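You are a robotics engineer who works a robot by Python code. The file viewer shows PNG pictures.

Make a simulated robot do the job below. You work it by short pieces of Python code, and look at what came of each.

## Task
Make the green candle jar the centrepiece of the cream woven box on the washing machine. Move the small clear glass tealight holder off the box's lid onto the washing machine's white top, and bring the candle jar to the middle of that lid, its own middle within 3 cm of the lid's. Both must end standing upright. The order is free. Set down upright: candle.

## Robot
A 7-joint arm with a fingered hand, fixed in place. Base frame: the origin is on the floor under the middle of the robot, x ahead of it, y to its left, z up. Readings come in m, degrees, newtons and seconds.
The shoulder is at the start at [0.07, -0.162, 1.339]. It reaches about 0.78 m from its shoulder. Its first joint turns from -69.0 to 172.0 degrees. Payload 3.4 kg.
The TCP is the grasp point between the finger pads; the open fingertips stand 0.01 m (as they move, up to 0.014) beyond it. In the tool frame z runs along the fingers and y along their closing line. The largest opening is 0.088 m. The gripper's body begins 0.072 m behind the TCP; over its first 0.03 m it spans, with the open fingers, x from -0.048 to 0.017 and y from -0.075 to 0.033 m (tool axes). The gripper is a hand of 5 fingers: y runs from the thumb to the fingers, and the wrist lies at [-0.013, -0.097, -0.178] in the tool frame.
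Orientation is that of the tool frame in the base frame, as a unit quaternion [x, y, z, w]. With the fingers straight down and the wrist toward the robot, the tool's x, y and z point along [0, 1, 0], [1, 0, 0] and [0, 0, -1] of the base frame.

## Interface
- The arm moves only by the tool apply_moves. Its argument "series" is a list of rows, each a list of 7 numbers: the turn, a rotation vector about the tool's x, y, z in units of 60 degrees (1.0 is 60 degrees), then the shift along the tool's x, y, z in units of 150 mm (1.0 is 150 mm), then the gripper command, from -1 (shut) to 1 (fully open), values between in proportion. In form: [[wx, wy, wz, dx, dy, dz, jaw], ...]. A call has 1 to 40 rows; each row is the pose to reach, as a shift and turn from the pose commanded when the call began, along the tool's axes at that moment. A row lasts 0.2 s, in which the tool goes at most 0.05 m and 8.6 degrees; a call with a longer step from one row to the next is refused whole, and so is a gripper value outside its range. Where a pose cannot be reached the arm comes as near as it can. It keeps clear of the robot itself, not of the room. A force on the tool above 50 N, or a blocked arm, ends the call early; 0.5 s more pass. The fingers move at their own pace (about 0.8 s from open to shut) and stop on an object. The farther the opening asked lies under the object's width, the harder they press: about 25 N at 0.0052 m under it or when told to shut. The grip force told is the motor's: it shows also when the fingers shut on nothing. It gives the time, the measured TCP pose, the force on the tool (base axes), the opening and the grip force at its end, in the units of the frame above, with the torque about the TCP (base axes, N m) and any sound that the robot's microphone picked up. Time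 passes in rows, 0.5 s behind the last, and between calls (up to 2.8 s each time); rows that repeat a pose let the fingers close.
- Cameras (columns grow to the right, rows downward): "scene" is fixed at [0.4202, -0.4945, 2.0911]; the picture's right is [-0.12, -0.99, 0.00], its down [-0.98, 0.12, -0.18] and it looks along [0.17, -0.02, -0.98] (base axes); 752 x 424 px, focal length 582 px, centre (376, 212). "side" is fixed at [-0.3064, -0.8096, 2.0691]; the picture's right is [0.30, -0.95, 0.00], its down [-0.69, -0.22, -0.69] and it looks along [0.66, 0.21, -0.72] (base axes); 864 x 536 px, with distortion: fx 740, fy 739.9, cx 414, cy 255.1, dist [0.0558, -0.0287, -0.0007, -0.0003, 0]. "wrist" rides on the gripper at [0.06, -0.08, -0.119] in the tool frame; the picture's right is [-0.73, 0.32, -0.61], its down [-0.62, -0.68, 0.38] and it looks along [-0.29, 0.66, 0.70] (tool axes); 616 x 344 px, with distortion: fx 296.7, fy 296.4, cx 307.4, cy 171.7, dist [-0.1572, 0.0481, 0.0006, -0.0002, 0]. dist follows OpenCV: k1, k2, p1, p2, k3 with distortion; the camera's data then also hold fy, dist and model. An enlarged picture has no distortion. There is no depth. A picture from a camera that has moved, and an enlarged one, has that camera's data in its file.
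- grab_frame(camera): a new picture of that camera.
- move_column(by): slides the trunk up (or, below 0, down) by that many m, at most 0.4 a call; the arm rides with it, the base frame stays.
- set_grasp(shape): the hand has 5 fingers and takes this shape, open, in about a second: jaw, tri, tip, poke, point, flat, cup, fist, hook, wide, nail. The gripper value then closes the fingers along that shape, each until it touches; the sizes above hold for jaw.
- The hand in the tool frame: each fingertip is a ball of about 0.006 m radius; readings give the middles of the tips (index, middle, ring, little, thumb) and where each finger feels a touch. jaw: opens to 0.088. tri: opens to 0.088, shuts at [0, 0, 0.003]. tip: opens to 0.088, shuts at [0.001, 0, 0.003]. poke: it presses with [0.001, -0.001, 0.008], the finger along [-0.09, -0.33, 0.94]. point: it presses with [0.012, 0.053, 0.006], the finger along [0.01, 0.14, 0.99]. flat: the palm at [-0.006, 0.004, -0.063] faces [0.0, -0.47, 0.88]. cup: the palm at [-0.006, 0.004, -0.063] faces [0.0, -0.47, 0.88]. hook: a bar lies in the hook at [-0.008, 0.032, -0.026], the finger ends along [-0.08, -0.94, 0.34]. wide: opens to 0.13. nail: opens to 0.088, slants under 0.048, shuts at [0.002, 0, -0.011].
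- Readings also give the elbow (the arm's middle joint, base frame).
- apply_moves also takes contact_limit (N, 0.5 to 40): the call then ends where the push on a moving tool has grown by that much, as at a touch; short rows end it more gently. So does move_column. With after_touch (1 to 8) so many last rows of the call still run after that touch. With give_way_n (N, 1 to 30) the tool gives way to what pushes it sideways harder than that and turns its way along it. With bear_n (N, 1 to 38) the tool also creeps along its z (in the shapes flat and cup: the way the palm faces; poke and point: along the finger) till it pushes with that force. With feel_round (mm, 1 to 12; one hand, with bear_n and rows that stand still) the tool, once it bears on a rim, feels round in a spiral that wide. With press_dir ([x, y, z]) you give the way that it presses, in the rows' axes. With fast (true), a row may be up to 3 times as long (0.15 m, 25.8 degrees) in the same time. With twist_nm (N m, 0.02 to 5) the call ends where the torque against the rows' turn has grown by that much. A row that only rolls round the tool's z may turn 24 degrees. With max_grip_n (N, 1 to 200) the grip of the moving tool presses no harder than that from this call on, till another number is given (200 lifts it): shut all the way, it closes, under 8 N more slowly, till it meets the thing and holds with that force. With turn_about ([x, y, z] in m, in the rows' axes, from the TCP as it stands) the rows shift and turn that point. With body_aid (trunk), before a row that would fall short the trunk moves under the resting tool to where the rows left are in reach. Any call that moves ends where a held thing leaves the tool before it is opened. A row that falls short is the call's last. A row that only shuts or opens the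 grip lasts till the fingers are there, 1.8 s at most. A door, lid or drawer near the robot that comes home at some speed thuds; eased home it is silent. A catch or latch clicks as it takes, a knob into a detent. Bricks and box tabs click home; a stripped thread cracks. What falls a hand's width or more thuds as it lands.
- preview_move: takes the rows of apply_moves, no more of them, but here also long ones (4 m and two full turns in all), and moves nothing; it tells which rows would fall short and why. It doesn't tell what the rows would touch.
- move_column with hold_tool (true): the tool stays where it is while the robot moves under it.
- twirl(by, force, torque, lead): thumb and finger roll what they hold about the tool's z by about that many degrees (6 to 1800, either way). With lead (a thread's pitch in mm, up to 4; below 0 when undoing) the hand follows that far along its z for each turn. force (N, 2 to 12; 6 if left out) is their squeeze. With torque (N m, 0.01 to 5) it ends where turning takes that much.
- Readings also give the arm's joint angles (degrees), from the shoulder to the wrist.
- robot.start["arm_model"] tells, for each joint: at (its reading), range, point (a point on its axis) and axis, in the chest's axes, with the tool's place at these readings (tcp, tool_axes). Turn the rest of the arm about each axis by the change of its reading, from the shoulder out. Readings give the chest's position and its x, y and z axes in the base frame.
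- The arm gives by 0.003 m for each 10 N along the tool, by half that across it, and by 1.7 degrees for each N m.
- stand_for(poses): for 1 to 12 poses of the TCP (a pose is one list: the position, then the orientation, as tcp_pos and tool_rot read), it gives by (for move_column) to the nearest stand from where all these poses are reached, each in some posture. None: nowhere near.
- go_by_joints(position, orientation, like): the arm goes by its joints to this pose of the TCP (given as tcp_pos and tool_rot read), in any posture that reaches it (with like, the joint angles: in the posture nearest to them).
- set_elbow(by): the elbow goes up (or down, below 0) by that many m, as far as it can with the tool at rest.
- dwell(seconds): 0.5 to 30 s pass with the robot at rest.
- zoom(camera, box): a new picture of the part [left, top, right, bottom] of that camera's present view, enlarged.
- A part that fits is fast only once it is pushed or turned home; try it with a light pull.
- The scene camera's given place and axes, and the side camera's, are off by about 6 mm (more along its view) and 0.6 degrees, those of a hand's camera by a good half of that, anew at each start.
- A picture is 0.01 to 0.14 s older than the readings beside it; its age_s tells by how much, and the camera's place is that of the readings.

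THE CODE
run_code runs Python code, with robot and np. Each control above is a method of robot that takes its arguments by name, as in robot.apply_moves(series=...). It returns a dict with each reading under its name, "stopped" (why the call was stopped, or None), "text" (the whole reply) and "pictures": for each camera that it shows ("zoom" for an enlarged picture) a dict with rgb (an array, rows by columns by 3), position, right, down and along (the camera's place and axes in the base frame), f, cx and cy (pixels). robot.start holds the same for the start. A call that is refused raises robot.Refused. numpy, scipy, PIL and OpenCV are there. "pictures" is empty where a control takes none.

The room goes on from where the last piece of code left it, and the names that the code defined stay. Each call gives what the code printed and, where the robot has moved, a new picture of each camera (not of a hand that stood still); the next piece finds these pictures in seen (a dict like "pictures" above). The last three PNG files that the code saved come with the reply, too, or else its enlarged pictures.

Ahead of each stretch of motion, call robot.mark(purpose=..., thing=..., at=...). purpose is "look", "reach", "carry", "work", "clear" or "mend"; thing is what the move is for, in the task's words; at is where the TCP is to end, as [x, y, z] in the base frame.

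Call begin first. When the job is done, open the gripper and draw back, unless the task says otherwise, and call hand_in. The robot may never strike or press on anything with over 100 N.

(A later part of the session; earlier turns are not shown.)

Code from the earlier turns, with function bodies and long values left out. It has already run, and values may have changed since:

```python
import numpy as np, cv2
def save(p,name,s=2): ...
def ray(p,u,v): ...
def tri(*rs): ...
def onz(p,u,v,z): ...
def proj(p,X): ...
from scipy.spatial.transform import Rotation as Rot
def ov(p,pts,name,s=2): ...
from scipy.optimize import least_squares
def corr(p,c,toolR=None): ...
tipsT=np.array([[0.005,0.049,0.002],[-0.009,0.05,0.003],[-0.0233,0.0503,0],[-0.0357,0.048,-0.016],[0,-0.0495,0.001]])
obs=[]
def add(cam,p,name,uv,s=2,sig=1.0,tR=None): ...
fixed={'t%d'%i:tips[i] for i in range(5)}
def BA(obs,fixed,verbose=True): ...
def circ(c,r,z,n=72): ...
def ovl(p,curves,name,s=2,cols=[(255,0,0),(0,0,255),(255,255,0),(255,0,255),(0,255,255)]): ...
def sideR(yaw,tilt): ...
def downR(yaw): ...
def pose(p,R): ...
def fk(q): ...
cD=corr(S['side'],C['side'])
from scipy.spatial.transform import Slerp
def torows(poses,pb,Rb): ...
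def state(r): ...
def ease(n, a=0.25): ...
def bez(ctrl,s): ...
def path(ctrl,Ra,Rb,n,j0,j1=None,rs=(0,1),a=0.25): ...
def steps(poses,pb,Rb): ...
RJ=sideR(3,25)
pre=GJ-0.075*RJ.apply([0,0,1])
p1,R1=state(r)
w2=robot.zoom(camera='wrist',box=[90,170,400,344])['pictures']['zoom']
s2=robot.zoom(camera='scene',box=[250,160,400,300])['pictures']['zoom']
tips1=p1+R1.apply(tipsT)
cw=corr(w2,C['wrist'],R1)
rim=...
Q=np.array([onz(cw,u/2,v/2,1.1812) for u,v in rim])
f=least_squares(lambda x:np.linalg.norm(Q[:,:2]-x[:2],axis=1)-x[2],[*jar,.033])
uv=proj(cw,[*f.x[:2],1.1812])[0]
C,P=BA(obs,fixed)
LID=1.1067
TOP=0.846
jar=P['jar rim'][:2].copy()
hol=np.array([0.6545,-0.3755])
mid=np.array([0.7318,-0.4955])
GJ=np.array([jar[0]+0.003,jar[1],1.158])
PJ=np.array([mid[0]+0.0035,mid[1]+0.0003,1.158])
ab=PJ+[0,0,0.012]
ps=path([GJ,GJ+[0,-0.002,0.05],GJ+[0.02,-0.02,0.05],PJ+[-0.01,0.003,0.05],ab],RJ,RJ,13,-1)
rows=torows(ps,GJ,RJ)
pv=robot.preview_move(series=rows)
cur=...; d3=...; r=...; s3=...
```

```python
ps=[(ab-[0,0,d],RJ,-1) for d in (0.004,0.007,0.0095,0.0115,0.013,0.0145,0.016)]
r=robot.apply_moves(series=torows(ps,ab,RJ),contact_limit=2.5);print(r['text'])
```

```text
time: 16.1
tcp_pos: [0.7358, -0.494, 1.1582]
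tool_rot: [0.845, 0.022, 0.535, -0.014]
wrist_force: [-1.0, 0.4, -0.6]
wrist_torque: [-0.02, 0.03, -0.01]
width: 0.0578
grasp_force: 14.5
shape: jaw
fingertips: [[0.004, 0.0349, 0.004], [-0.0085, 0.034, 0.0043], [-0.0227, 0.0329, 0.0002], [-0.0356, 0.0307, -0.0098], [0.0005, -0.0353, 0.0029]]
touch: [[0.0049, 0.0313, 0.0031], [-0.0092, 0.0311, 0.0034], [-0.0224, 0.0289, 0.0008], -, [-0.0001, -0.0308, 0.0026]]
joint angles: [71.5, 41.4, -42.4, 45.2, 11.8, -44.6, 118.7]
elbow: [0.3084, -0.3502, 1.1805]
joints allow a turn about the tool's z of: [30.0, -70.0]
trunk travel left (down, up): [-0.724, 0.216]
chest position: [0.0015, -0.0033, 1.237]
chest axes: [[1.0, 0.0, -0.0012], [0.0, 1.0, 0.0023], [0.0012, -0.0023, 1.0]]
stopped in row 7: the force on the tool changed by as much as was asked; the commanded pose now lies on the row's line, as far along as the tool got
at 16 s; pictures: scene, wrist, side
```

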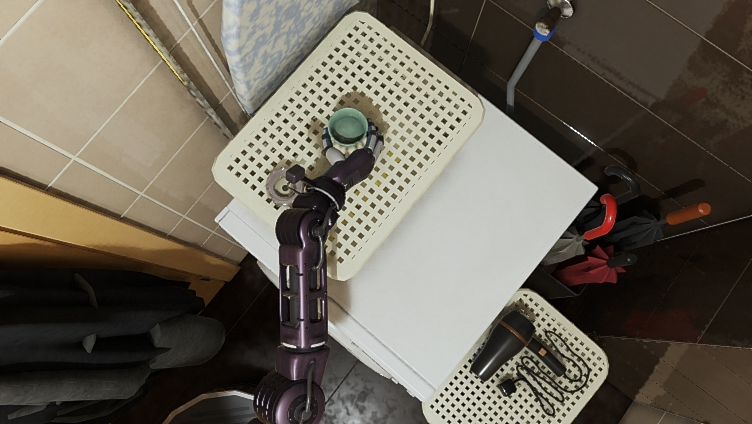

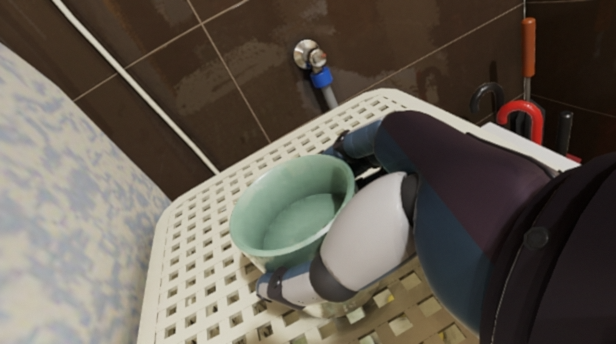

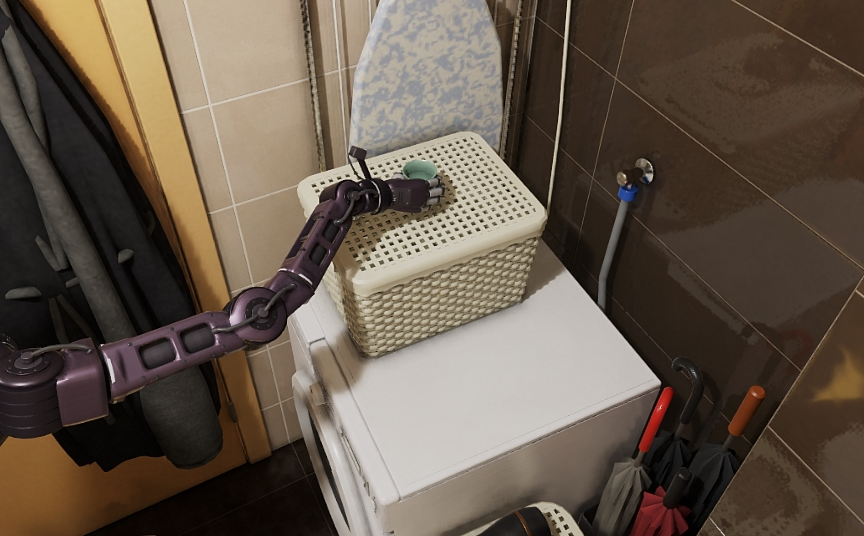

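```python
p4,R4=state(r)
pc=np.array([ab[0],ab[1],p4[2]])
RH=sideR(33,72)
fH=np.array([np.cos(np.radians(33)),np.sin(np.radians(33)),0])
GH=np.array([*hol,LID+0.024])+0.002*fH
preH=GH-0.058*RH.apply([0,0,1])
zJ=RJ.apply([0,0,1])
ctrl=[pc,pc-0.07*zJ,pc-0.125*zJ+[0,0,0.01],[0.625,-0.40,1.245],preH]
psH=path(ctrl,RJ,RH,17,1,rs=(0.25,0.97))
handpts=np.array(list(tipsT)+[[0.005,0.047,-0.03],[-0.009,0.055,-0.025],[-0.036,0.045,-0.04],[0,-0.042,-0.025],[0,-0.035,-0.045],[-0.04,0.02,-0.06],[-0.04,-0.02,-0.09],[0,-0.05,-0.08]])
def cyl(p,c,rad,zt):
    dr=np.linalg.norm(p[:,:2]-c,axis=1)-rad;dz=p[:,2]-zt
    return np.where((dr>0)&(dz>0),np.hypot(dr,dz),np.maximum(dr,dz)).min()-0.007
for p,R,j in psH:
    W=p+R.apply(handpts);print(p,round(cyl(W,mid,.033,1.178),3),round(cyl(W,hol,.033,1.145),3))
print(steps(psH,pc,RJ))
print(robot.preview_move(series=torows(psH+[(GH,RH,1),(GH+[0,0,0.05],RH,1)],pc,RJ))['text'])
```

```text
[ 0.7328 -0.4953  1.1594] 0.007 0.056
[ 0.7268 -0.4956  1.1623] 0.009 0.059
[ 0.7173 -0.496   1.1669] 0.01 0.057
[ 0.7045 -0.496   1.1736] 0.013 0.053
[ 0.6901 -0.495   1.1816] 0.021 0.051
[ 0.6762 -0.4921  1.19  ] 0.029 0.05
[ 0.6632 -0.4867  1.1984] 0.037 0.052
[ 0.6517 -0.478   1.2065] 0.044 0.056
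[ 0.6427 -0.466   1.2133] 0.05 0.06
[ 0.6365 -0.4515  1.2178] 0.054 0.063
[ 0.633  -0.4355  1.2195] 0.057 0.065
[ 0.6322 -0.4191  1.2177] 0.058 0.063
[ 0.6336 -0.4039  1.2118] 0.058 0.059
[ 0.6362 -0.393   1.2028] 0.057 0.052
[ 0.6388 -0.3874  1.1943] 0.056 0.044
[ 0.6404 -0.3849  1.1884] 0.055 0.037
[ 0.6411 -0.3842  1.1859] 0.055 0.035
(np.float64(0.016498283436137906), np.float64(5.834008291212395))
every row is in reach
fingertips at the last pose, as now bent (base frame): [[0.68, -0.399, 1.177], [0.668, -0.405, 1.173], [0.655, -0.413, 1.172], [0.641, -0.419, 1.178], [0.637, -0.343, 1.176]]
at 16 s; pictures: scene, wrist, side
```

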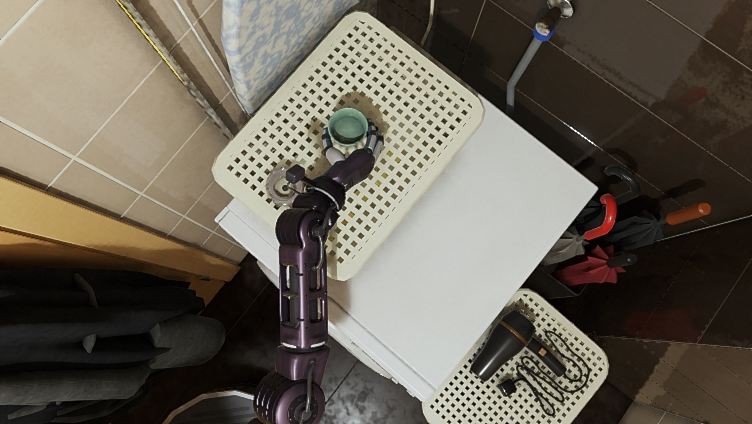

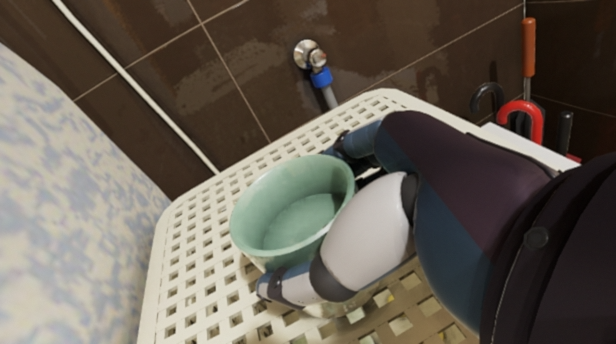

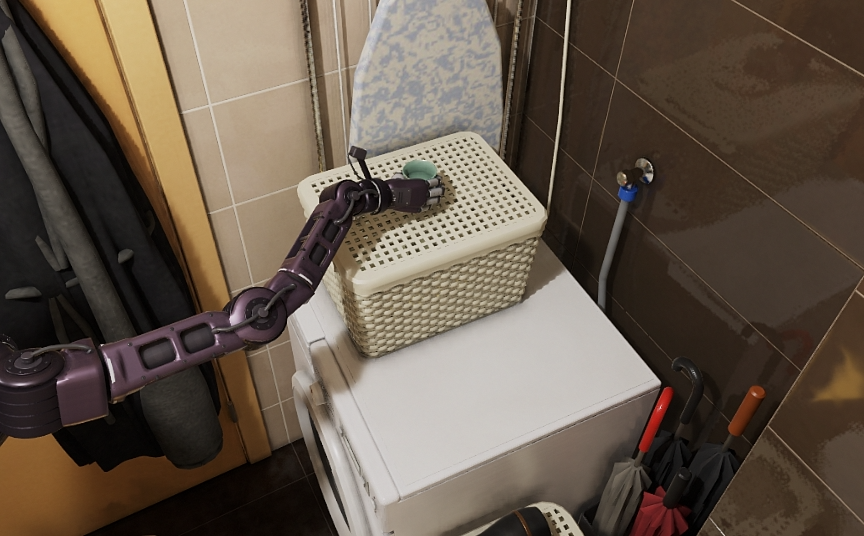

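```python
back=pc-0.062*zJ
ps=[(pc,RJ,0.6),(pc,RJ,1)]+path([pc,back],RJ,RJ,5,1)
robot.mark(purpose='clear',thing='green candle jar',at=[float(v) for v in back])
r=robot.apply_moves(series=torows(ps,pc,RJ));print(r['text'])
if not r['stopped']:
    ps=path([back,back-0.05*zJ+[0,0.005,0.015],[0.628,-0.395,1.235],preH],RJ,RH,13,1,rs=(0.03,0.97))
    print(steps(ps,back,RJ),min(cyl(p+R.apply(handpts),mid,.033,1.178) for p,R,j in ps))
    robot.mark(purpose='reach',thing='clear glass tealight holder',at=[float(v) for v in GH])
    r=robot.apply_moves(series=torows(ps,back,RJ));print(r['text'])
p5,R5=state(r)
w5=robot.zoom(camera='wrist',box=[130,110,440,300])['pictures']['zoom']
s5=robot.zoom(camera='scene',box=[230,90,400,240])['pictures']['zoom']
d5=robot.zoom(camera='side',box=[310,130,470,250])['pictures']['zoom']
cur=[circ(mid,.0328,1.178),circ(mid,.028,LID),circ(hol,.031,LID+.038),circ(hol,.028,LID)]
ovl(corr(w5,C['wrist'],R5),cur,'a.png');ovl(corr(s5,C['scene']),cur,'b.png');ovl(corr(d5,C['side']),cur,'c.png')
```

```text
time: 23.9
tcp_pos: [0.6772, -0.4971, 1.1834]
tool_rot: [0.844, 0.023, 0.535, -0.015]
wrist_force: [0.8, 1.0, -0.2]
wrist_torque: [0.0, -0.01, -0.01]
width: 0.0831
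grasp_force: 0.1
shape: jaw
fingertips: [[0.0048, 0.049, 0.0024], [-0.0089, 0.0501, 0.0041], [-0.0225, 0.0497, 0.001], [-0.0364, 0.0457, -0.0148], [-0.0005, -0.0504, 0.0011]]
joint angles: [63.1, 53.6, -38.2, 70.3, 16.2, -57.3, 121.2]
elbow: [0.2545, -0.3992, 1.1684]
joints allow a turn about the tool's z of: [70.0, -110.0]
trunk travel left (down, up): [-0.724, 0.216]
chest position: [0.0013, -0.0032, 1.2364]
chest axes: [[1.0, 0.0, -0.0009], [0.0, 1.0, 0.0023], [0.0009, -0.0023, 1.0]]
(np.float64(0.015458973036922515), np.float64(5.843556586288038)) 0.03242597550644247
time: 27.0
tcp_pos: [0.6413, -0.382, 1.1834]
tool_rot: [0.947, 0.281, 0.148, -0.043]
wrist_force: [1.1, 0.5, 0.1]
wrist_torque: [0.0, -0.02, 0.0]
width: 0.0831
grasp_force: 0.0
shape: jaw
fingertips: [[0.0048, 0.049, 0.0024], [-0.0089, 0.0501, 0.0041], [-0.0225, 0.0497, 0.001], [-0.0364, 0.0457, -0.0148], [-0.0005, -0.0504, 0.0011]]
joint angles: [99.4, 50.9, -82.7, 68.1, 58.4, -79.9, 78.8]
elbow: [0.2842, -0.3827, 1.2789]
joints allow a turn about the tool's z of: [40.0, -90.0]
trunk travel left (down, up): [-0.724, 0.216]
chest position: [0.0019, -0.0022, 1.2408]
chest axes: [[1.0, 0.0, -0.0009], [0.0, 1.0, 0.0022], [0.0009, -0.0022, 1.0]]
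at 27 s; pictures: scene, wrist, side, a.png, b.png, c.png
```

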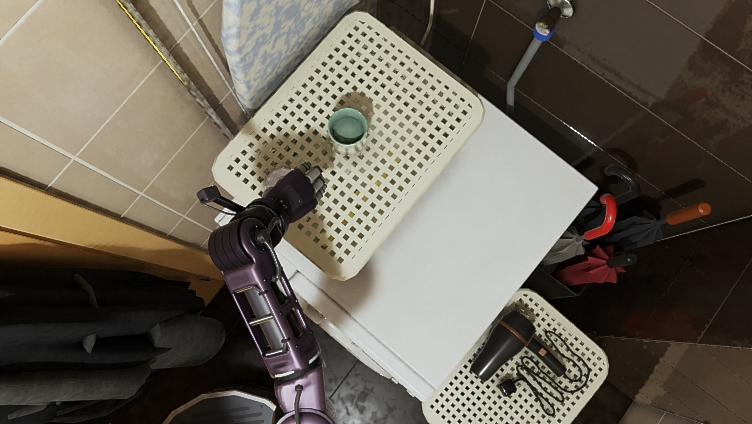

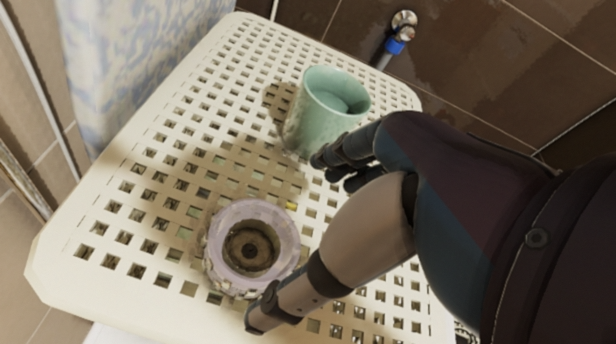

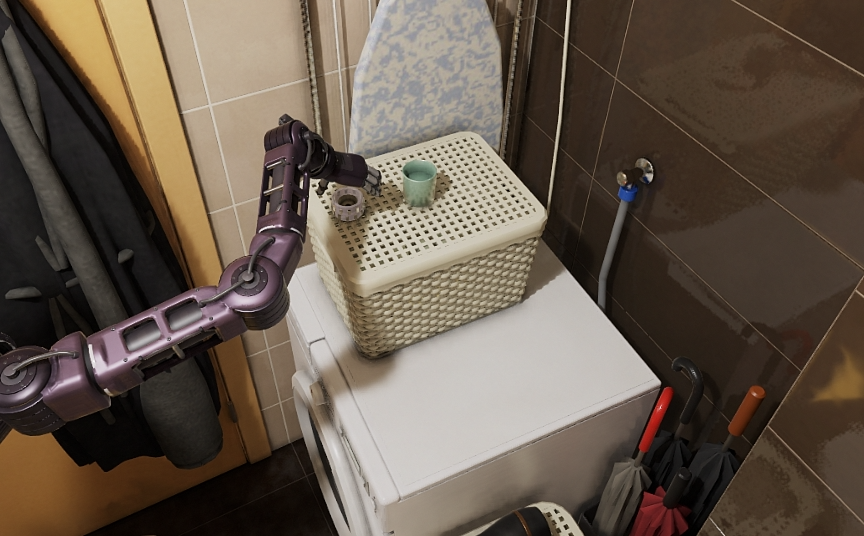

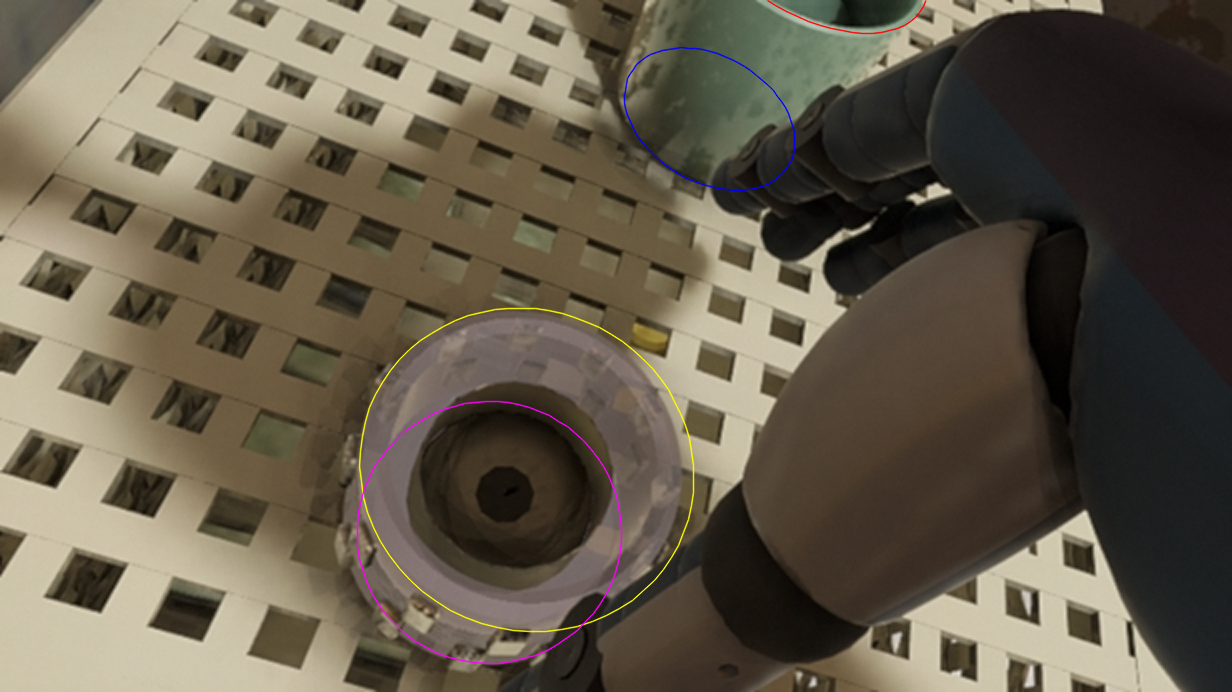

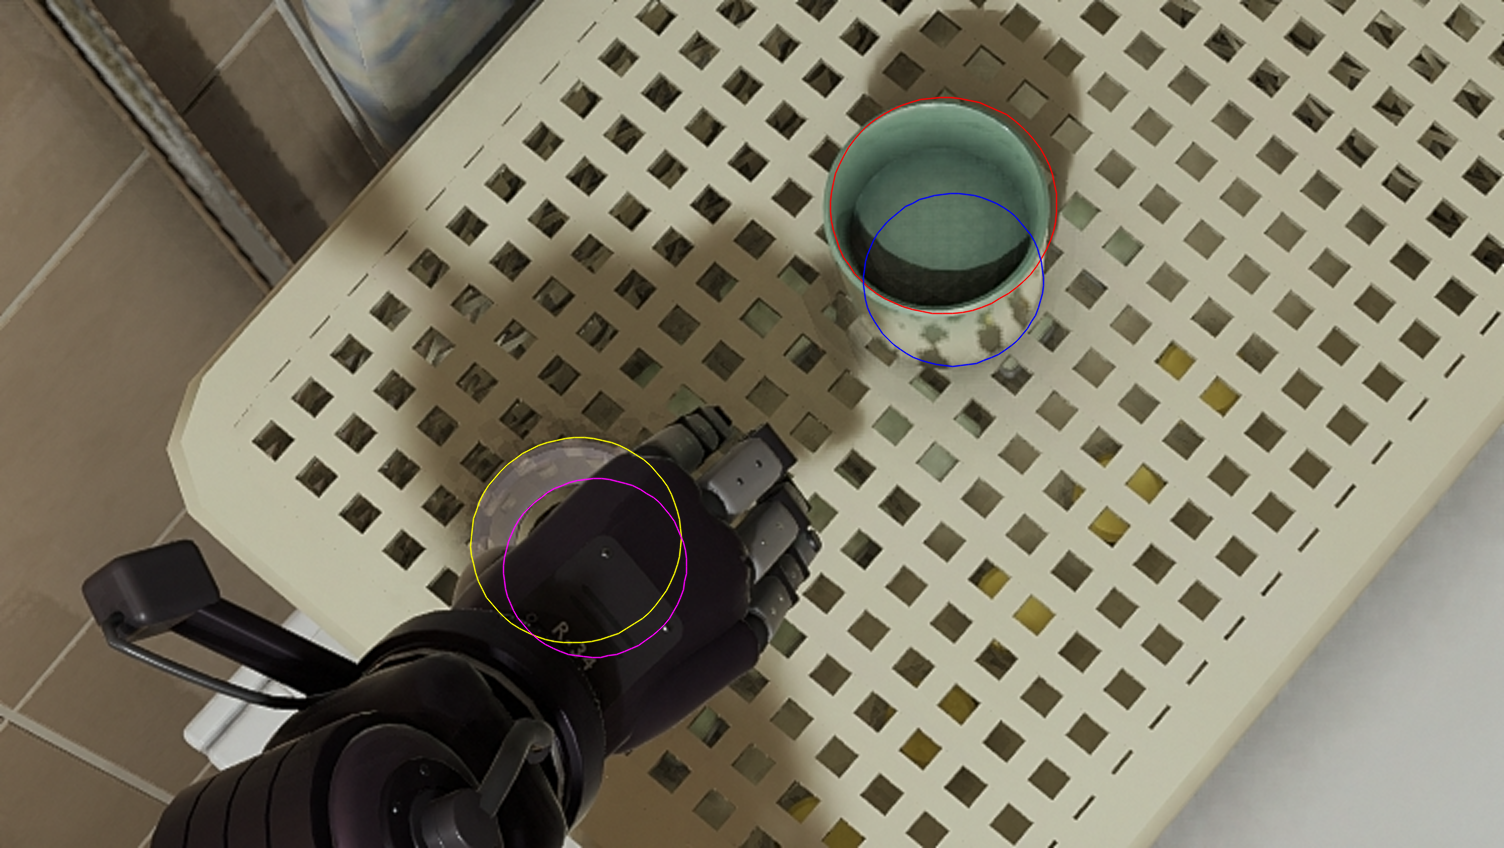

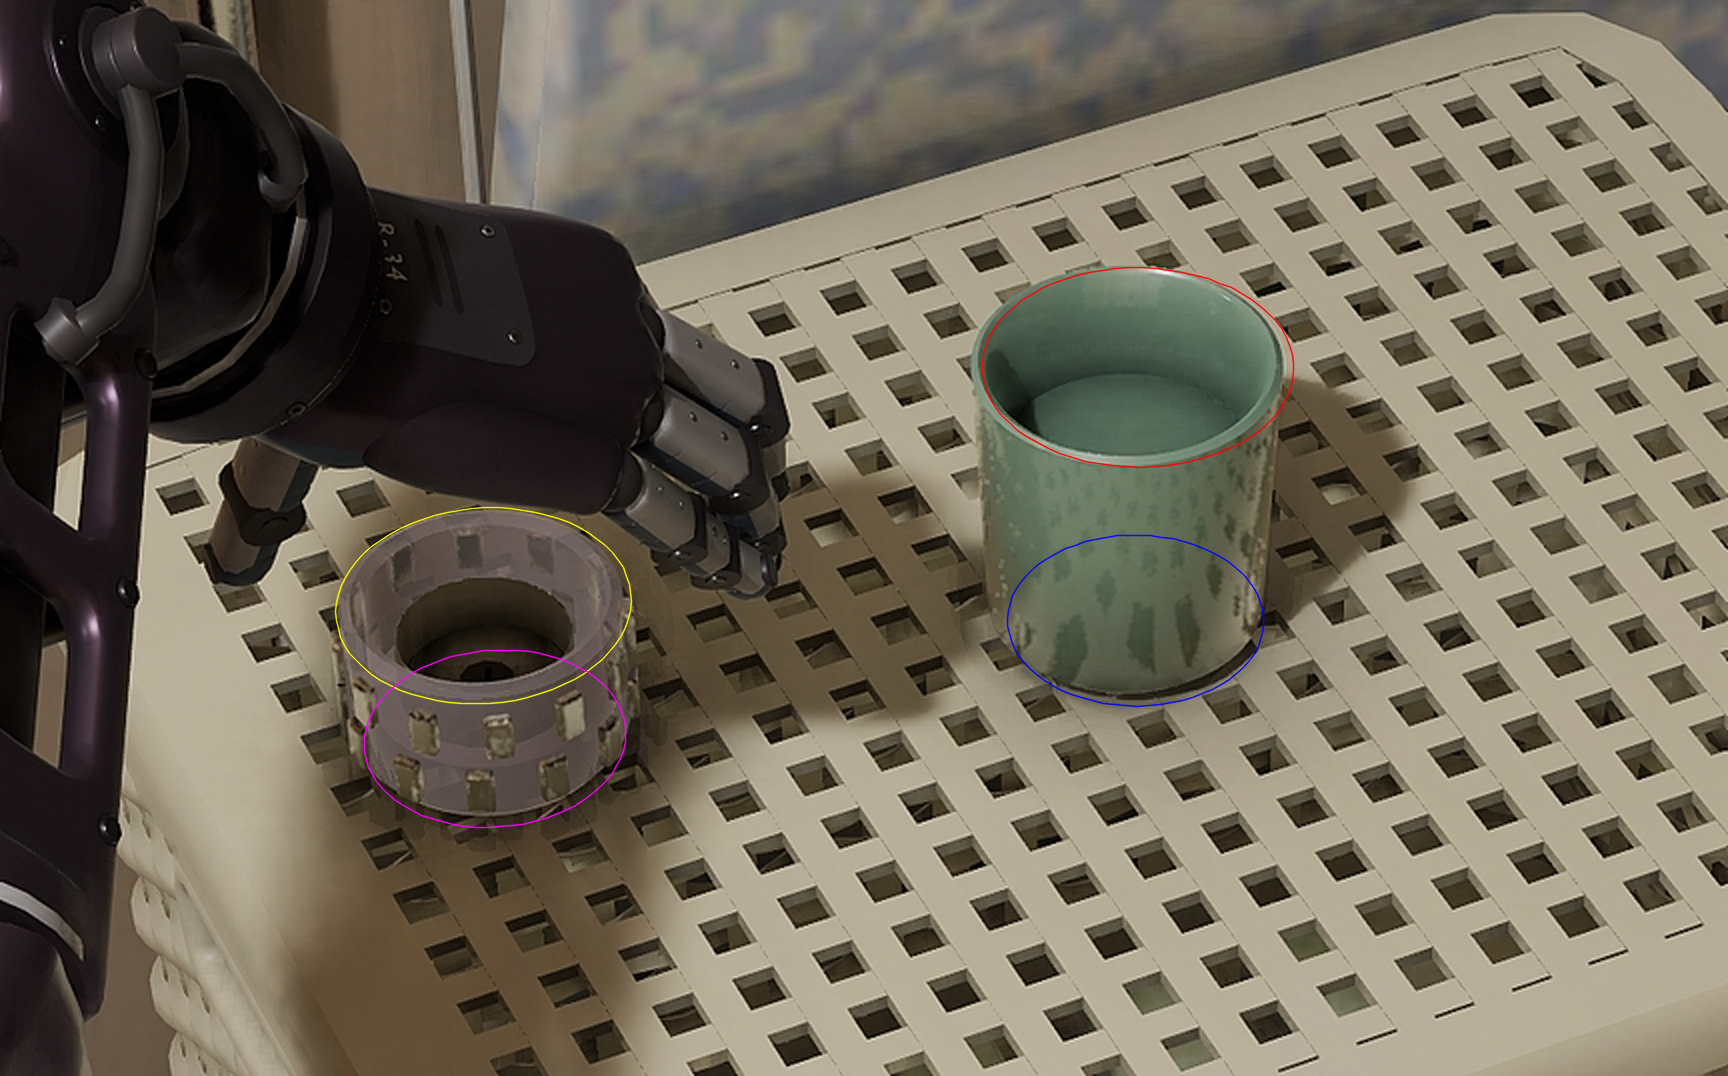

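```python
hol=np.array([0.6548,-0.3751])
GH=np.array([*hol,LID+0.0245])+0.002*fH
pb=p5+np.array([0,-0.0008,0.0007])   # commanded pose: the readings lie this much off at rest
ps=path([pb,GH-0.025*RH.apply([0,0,1]),GH],RH,RH,6,1)+[(GH,RH,1),(GH,RH,0.6),(GH,RH,-1),(GH,RH,-1)]
r=robot.apply_moves(series=torows(ps,pb,RH),max_grip_n=12);print(r['text'])
p6,R6=state(r)
w6=robot.zoom(camera='wrist',box=[130,110,440,344])['pictures']['zoom']
d6=robot.zoom(camera='side',box=[290,140,430,250])['pictures']['zoom']
cur=[circ(hol,.031,LID+.038),circ(hol,.028,LID)]
ovl(corr(w6,C['wrist'],R6),cur,'a.png');ovl(corr(d6,C['side']),cur,'c.png')
```

```text
time: 30.6
tcp_pos: [0.6559, -0.375, 1.1316]
tool_rot: [0.947, 0.28, 0.148, -0.044]
wrist_force: [0.7, -0.2, 0.6]
mean force: [0.14, 0.06, 0.14]
wrist_torque: [0.01, 0.03, 0.03]
width: 0.061
grasp_force: 11.6
shape: jaw
fingertips: [[0.0051, 0.0413, 0.0042], [-0.0087, 0.0353, 0.003], [-0.0229, 0.0361, 0.0008], [-0.0364, 0.0365, -0.0111], [0.0012, -0.0309, 0.0031]]
touch: [[0.0053, 0.0316, -0.012], [-0.0079, 0.0315, 0.0042], -, -, [0.0001, -0.0275, 0.002]]
joint angles: [99.9, 49.4, -94.9, 67.0, 61.7, -70.7, 84.8]
elbow: [0.2909, -0.3801, 1.2718]
joints allow a turn about the tool's z of: [40.0, -90.0]
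trunk travel left (down, up): [-0.724, 0.216]
chest position: [0.0017, -0.0026, 1.2369]
chest axes: [[1.0, 0.0, -0.001], [0.0, 1.0, 0.0021], [0.001, -0.0021, 1.0]]
at 31 s; pictures: scene, wrist, side, a.png, c.png
```

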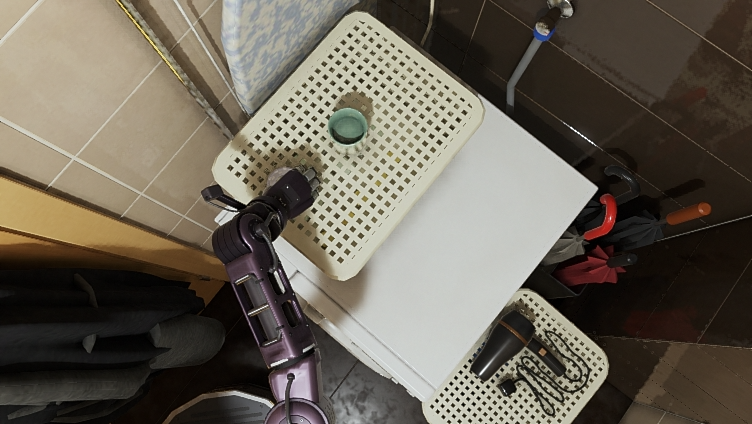

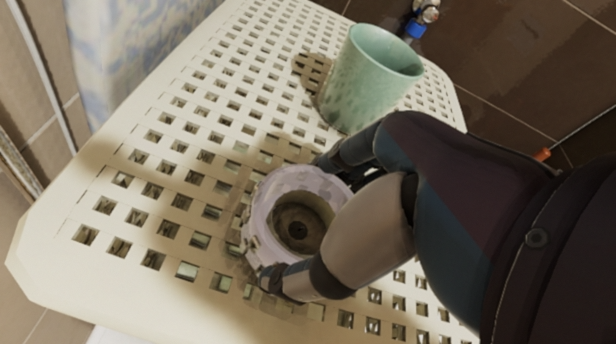

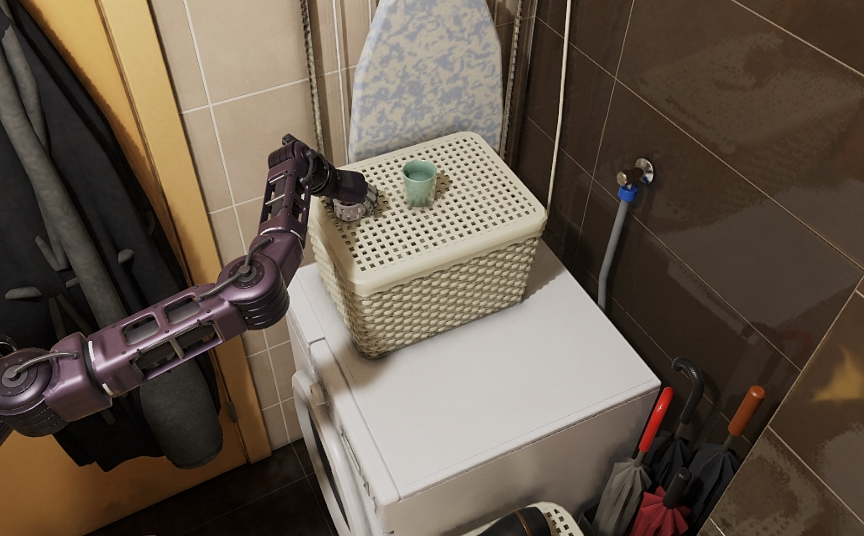

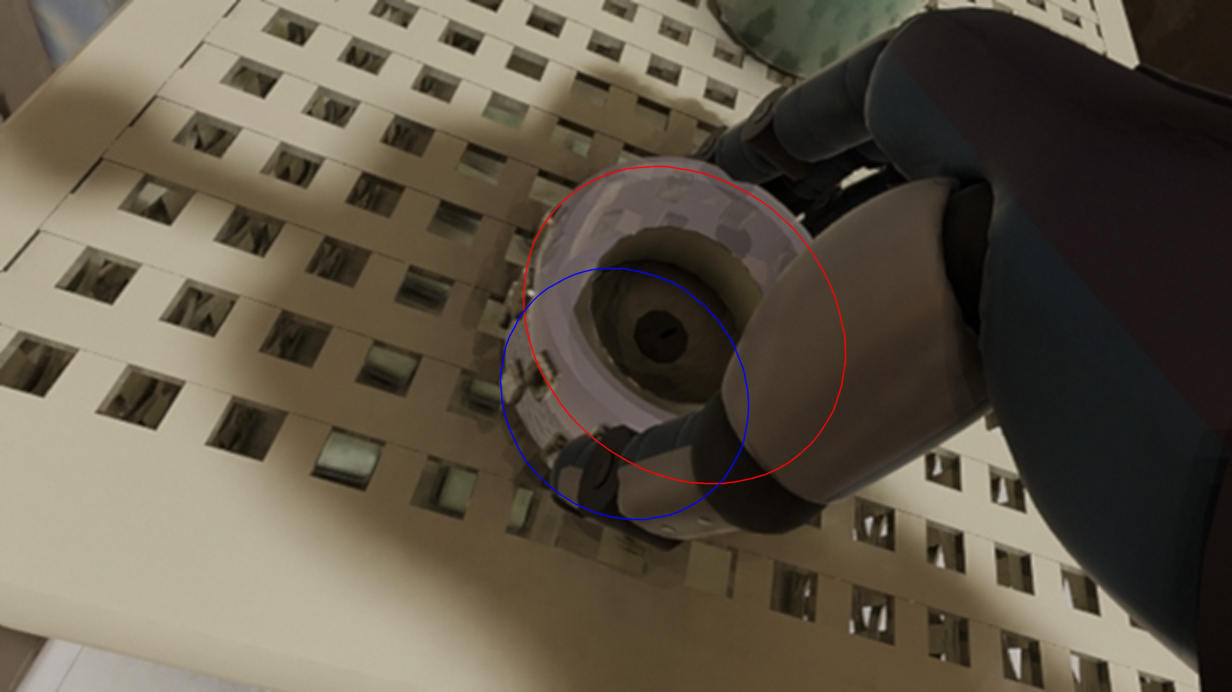

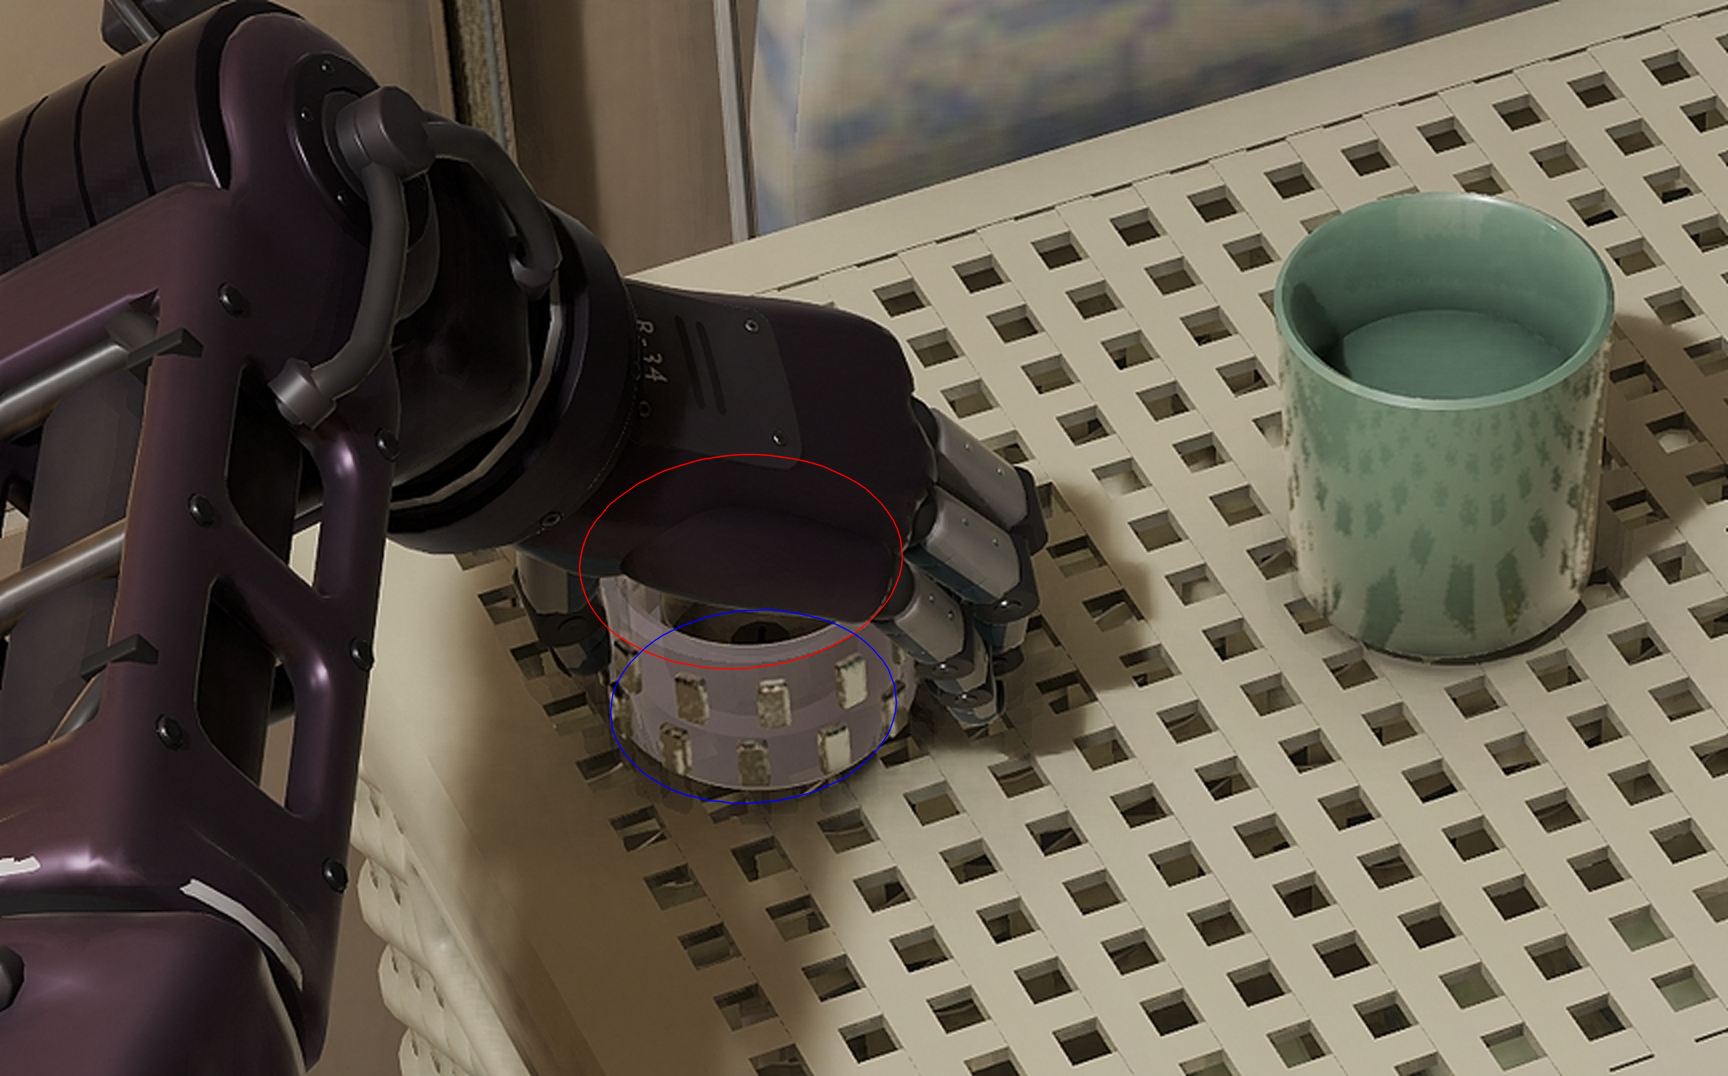

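```python
def chaikin(W,k=4):
    W=np.array(W,float)
    for _ in range(k):
        Q=np.empty((2*(len(W)-1),3));Q[0::2]=.75*W[:-1]+.25*W[1:];Q[1::2]=.25*W[:-1]+.75*W[1:]
        W=np.vstack([W[:1],Q,W[-1:]])
    return W
def wpath(W,Ra,Rb,n,j,rs=(0,1),a=0.25):
    pts=chaikin(W);L=np.r_[0,np.cumsum(np.linalg.norm(np.diff(pts,axis=0),axis=1))];L/=L[-1]
    s=ease(n,a);sl=Slerp([0,1],Rot.concatenate([Ra,Rb]))
    return [(np.array([np.interp(x,L,pts[:,k]) for k in range(3)]),sl(float(np.clip((x-rs[0])/(rs[1]-rs[0]),0,1))),j) for x in s]
spot=np.array([0.442,-0.645]);RP=sideR(5,72)
PH=np.array([*spot,TOP+0.0245]);abH=PH+[0,0,0.022]
W=[GH,GH+[0,0,0.052],[0.58,-0.47,1.183],[0.47,-0.61,1.175],[*spot,1.07],abH]
psC=wpath(W,RH,RP,25,-1,rs=(0.07,0.6))
u=np.array([0.676,-0.737,0]);v=np.array([0.737,0.676,0])
def boxd(p):
    d=p-np.array([*mid,0]);e=np.stack([np.abs(d@u)-0.205,np.abs(d@v)-0.165,p[:,2]-LID],1)
    return np.linalg.norm(np.maximum(e,0),axis=1)+np.minimum(e.max(1),0)
for p,R,j in psC:
    Wp=p+R.apply(handpts);big=p+R.apply([[0.06,-0.08,-0.119],[-0.013,-0.097,-0.178],[-0.013,-0.06,-0.125]])
    print(p,'holder-box %.3f'%boxd(circ(p[:2],.033,p[2]-.025)).min(),'hand-box %.3f'%(boxd(Wp).min()-.008),'cam/wrist',boxd(big)-[.025,.06,.045],'jar %.3f'%cyl(Wp,mid,.033,1.178))
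print(steps(psC,GH,RH))
print(robot.preview_move(series=torows(psC+[(PH-[0,0,0.01],RP,-1)],GH,RH))['text'])
zt=robot.zoom(camera='scene',box=[340,150,610,400])['pictures']['zoom']
ovl(corr(zt,C['scene']),[circ(spot,.033,TOP)],'a.png')
```

```text
[ 0.6565 -0.374   1.1354] holder-box 0.004 hand-box 0.013 cam/wrist [0.1358 0.1385 0.0986] jar 0.049
[ 0.6565 -0.374   1.1446] holder-box 0.013 hand-box 0.023 cam/wrist [0.145  0.1475 0.1078] jar 0.049
[ 0.6565 -0.374   1.1589] holder-box 0.027 hand-box 0.037 cam/wrist [0.1593 0.1616 0.1221] jar 0.049
[ 0.6499 -0.3822  1.1743] holder-box 0.043 hand-box 0.052 cam/wrist [0.1745 0.1764 0.1375] jar 0.051
[ 0.6354 -0.4004  1.1814] holder-box 0.050 hand-box 0.060 cam/wrist [0.1815 0.1831 0.1446] jar 0.047
[ 0.6171 -0.4235  1.1831] holder-box 0.051 hand-box 0.061 cam/wrist [0.1831 0.1844 0.1463] jar 0.053
[ 0.5973 -0.4483  1.1828] holder-box 0.051 hand-box 0.061 cam/wrist [0.1828 0.1836 0.146 ] jar 0.069
[ 0.5776 -0.4732  1.1821] holder-box 0.050 hand-box 0.060 cam/wrist [0.1821 0.1825 0.1453] jar 0.092
[ 0.558  -0.4981  1.1811] holder-box 0.049 hand-box 0.059 cam/wrist [0.1811 0.1811 0.1443] jar 0.119
[ 0.5383 -0.523   1.1799] holder-box 0.048 hand-box 0.064 cam/wrist [0.1799 0.18   0.1438] jar 0.149
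[ 0.5188 -0.5479  1.1784] holder-box 0.047 hand-box 0.063 cam/wrist [0.1784 0.1811 0.1467] jar 0.179
[ 0.4994 -0.5726  1.1737] holder-box 0.049 hand-box 0.066 cam/wrist [0.1737 0.182  0.1504] jar 0.204
[ 0.4809 -0.5961  1.1634] holder-box 0.063 hand-box 0.074 cam/wrist [0.1653 0.1798 0.1522] jar 0.223
[ 0.465  -0.6161  1.1448] holder-box 0.081 hand-box 0.083 cam/wrist [0.1519 0.1712 0.1486] jar 0.241
[ 0.4548 -0.629   1.1179] holder-box 0.096 hand-box 0.092 cam/wrist [0.1318 0.1555 0.1385] jar 0.253
[ 0.4488 -0.6364  1.0877] holder-box 0.106 hand-box 0.100 cam/wrist [0.1098 0.1378 0.1269] jar 0.261
[ 0.4451 -0.6412  1.0565] holder-box 0.112 hand-box 0.106 cam/wrist [0.0892 0.1206 0.1171] jar 0.266
[ 0.4429 -0.6438  1.025 ] holder-box 0.115 hand-box 0.110 cam/wrist [0.0722 0.1052 0.1106] jar 0.269
[ 0.4421 -0.6449  0.9932] holder-box 0.117 hand-box 0.111 cam/wrist [0.0617 0.0929 0.1084] jar 0.270
[ 0.442  -0.645   0.9638] holder-box 0.117 hand-box 0.111 cam/wrist [0.0598 0.0857 0.1085] jar 0.270
[ 0.442  -0.645   0.9394] holder-box 0.117 hand-box 0.111 cam/wrist [0.0598 0.084  0.1085] jar 0.270
[ 0.442 -0.645  0.92 ] holder-box 0.117 hand-box 0.111 cam/wrist [0.0598 0.084  0.1085] jar 0.270
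[ 0.442  -0.645   0.9058] holder-box 0.117 hand-box 0.111 cam/wrist [0.0598 0.084  0.1085] jar 0.270
[ 0.442  -0.645   0.8966] holder-box 0.117 hand-box 0.111 cam/wrist [0.0598 0.084  0.1085] jar 0.270
[ 0.442  -0.645   0.8925] holder-box 0.117 hand-box 0.111 cam/wrist [0.0598 0.084  0.1085] jar 0.270
(np.float64(0.03174426404352548), np.float64(2.728920157765703))
every row is in reach
fingertips at the last pose, as now bent (base frame): [[0.451, -0.686, 0.858], [0.437, -0.681, 0.856], [0.423, -0.684, 0.855], [0.407, -0.686, 0.861], [0.44, -0.615, 0.859]]
at 31 s; pictures: scene, wrist, side, a.png
```

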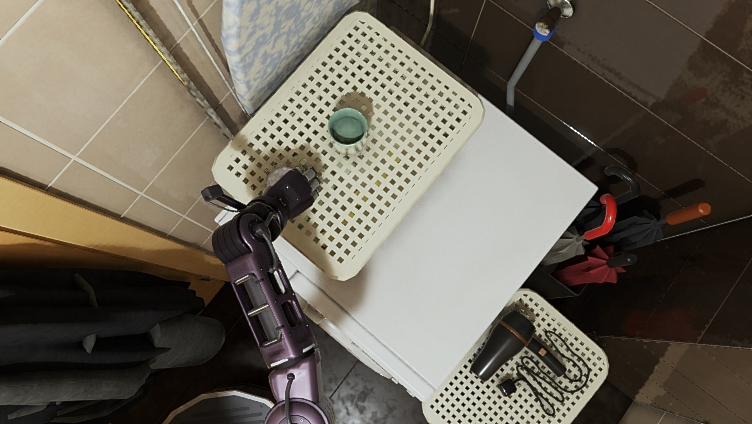

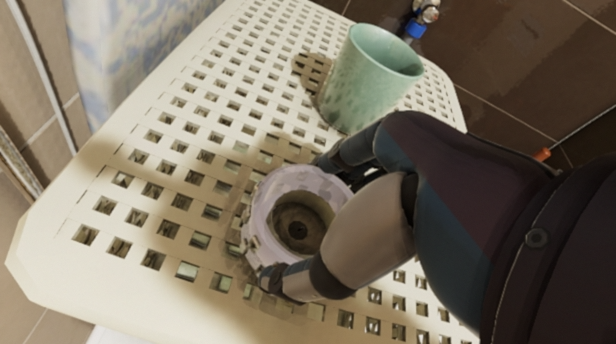

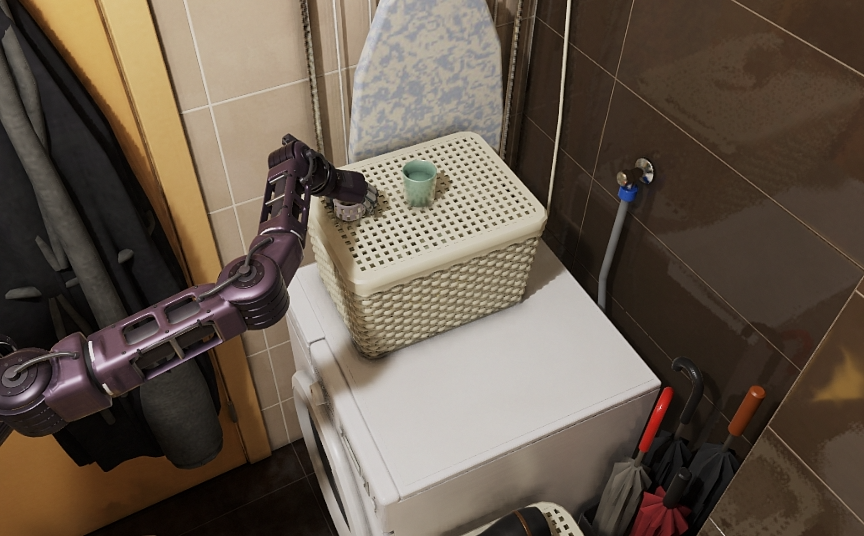

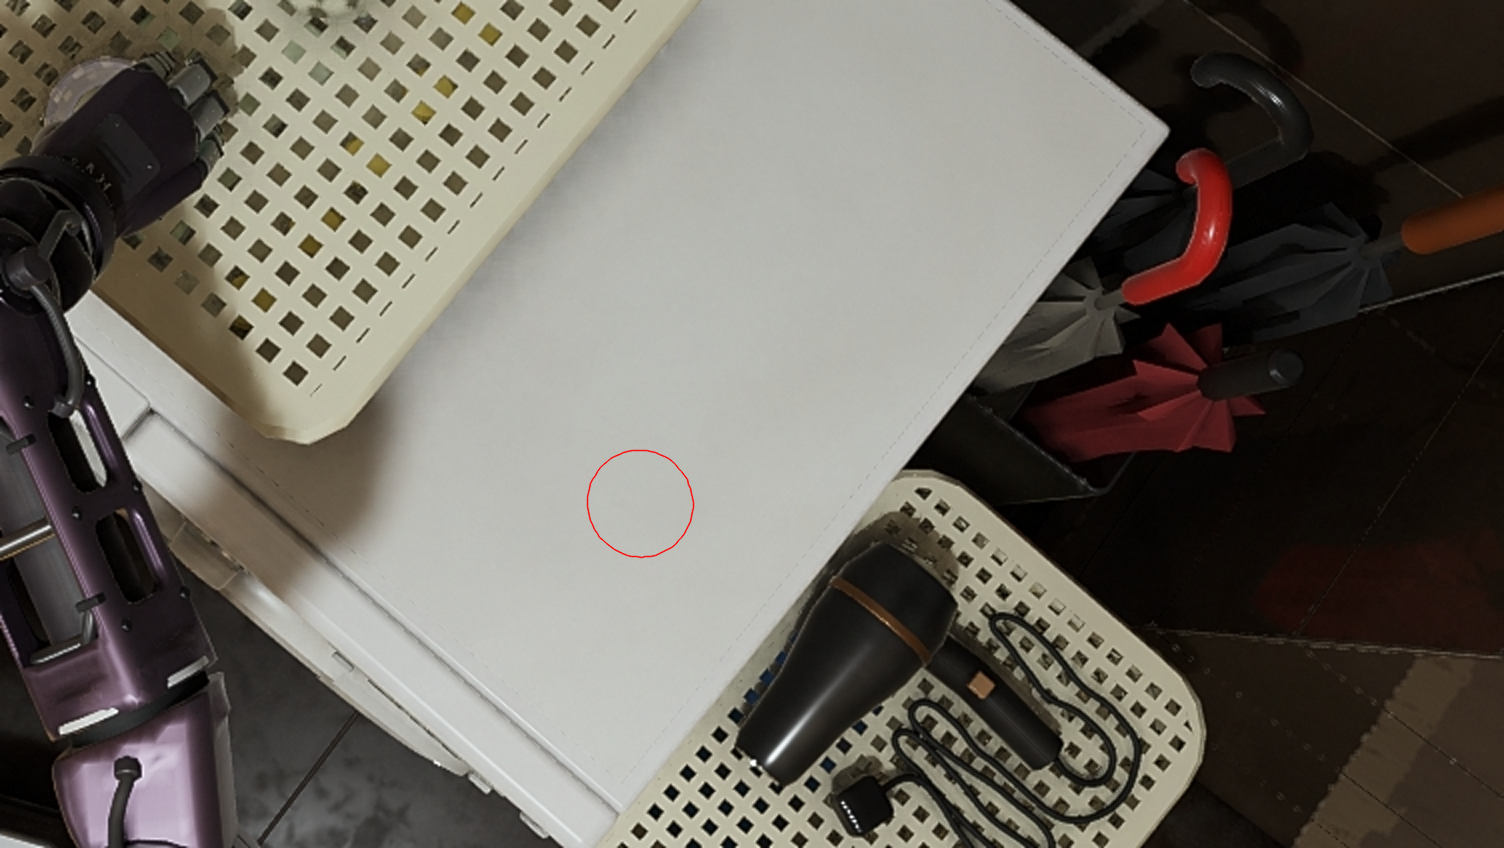

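```python
robot.mark(purpose='carry',thing='clear glass tealight holder',at=[float(x) for x in PH])
r=robot.apply_moves(series=torows(psC,GH,RH));print(r['text'])
p7,R7=state(r)
w7=robot.zoom(camera='wrist',box=[130,110,440,344])['pictures']['zoom']
uv=proj(cD,p7)[0];print(uv)
d7=robot.zoom(camera='side',box=[int(uv[0]-70),int(uv[1]-60),int(uv[0]+70),int(uv[1]+50)])['pictures']['zoom']
cur=[p7+(R7*R6.inv()).apply(c-p6) for c in [circ(hol,.031,LID+.038),circ(hol,.028,LID)]]
ovl(corr(w7,C['wrist'],R7),cur,'a.png');ovl(corr(d7,C['side']),cur,'c.png')
```

```text
time: 36.0
tcp_pos: [0.4409, -0.6457, 0.893]
tool_rot: [0.987, 0.045, 0.157, -0.007]
wrist_force: [-0.3, -0.7, -0.5]
wrist_torque: [0.01, 0.02, 0.0]
width: 0.0605
grasp_force: 11.7
shape: jaw
fingertips: [[0.0041, 0.041, 0.0044], [-0.0087, 0.0353, 0.003], [-0.0232, 0.0353, -0.0008], [-0.0364, 0.0365, -0.0111], [-0.0006, -0.0309, 0.0025]]
touch: [[0.0036, 0.0322, -0.012], [-0.009, 0.0311, 0.0034], -, -, [-0.0013, -0.0269, 0.0024]]
joint angles: [77.7, 74.9, -117.7, 60.5, 56.5, -33.8, 110.6]
elbow: [0.1714, -0.4547, 1.206]
joints allow a turn about the tool's z of: [40.0, -70.0]
trunk travel left (down, up): [-0.724, 0.216]
chest position: [0.0009, -0.004, 1.2396]
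chest axes: [[1.0, 0.0, -0.0005], [0.0, 1.0, 0.003], [0.0005, -0.003, 1.0]]
[452.0977 402.1431]
at 36 s; pictures: scene, wrist, side, a.png, c.png
```

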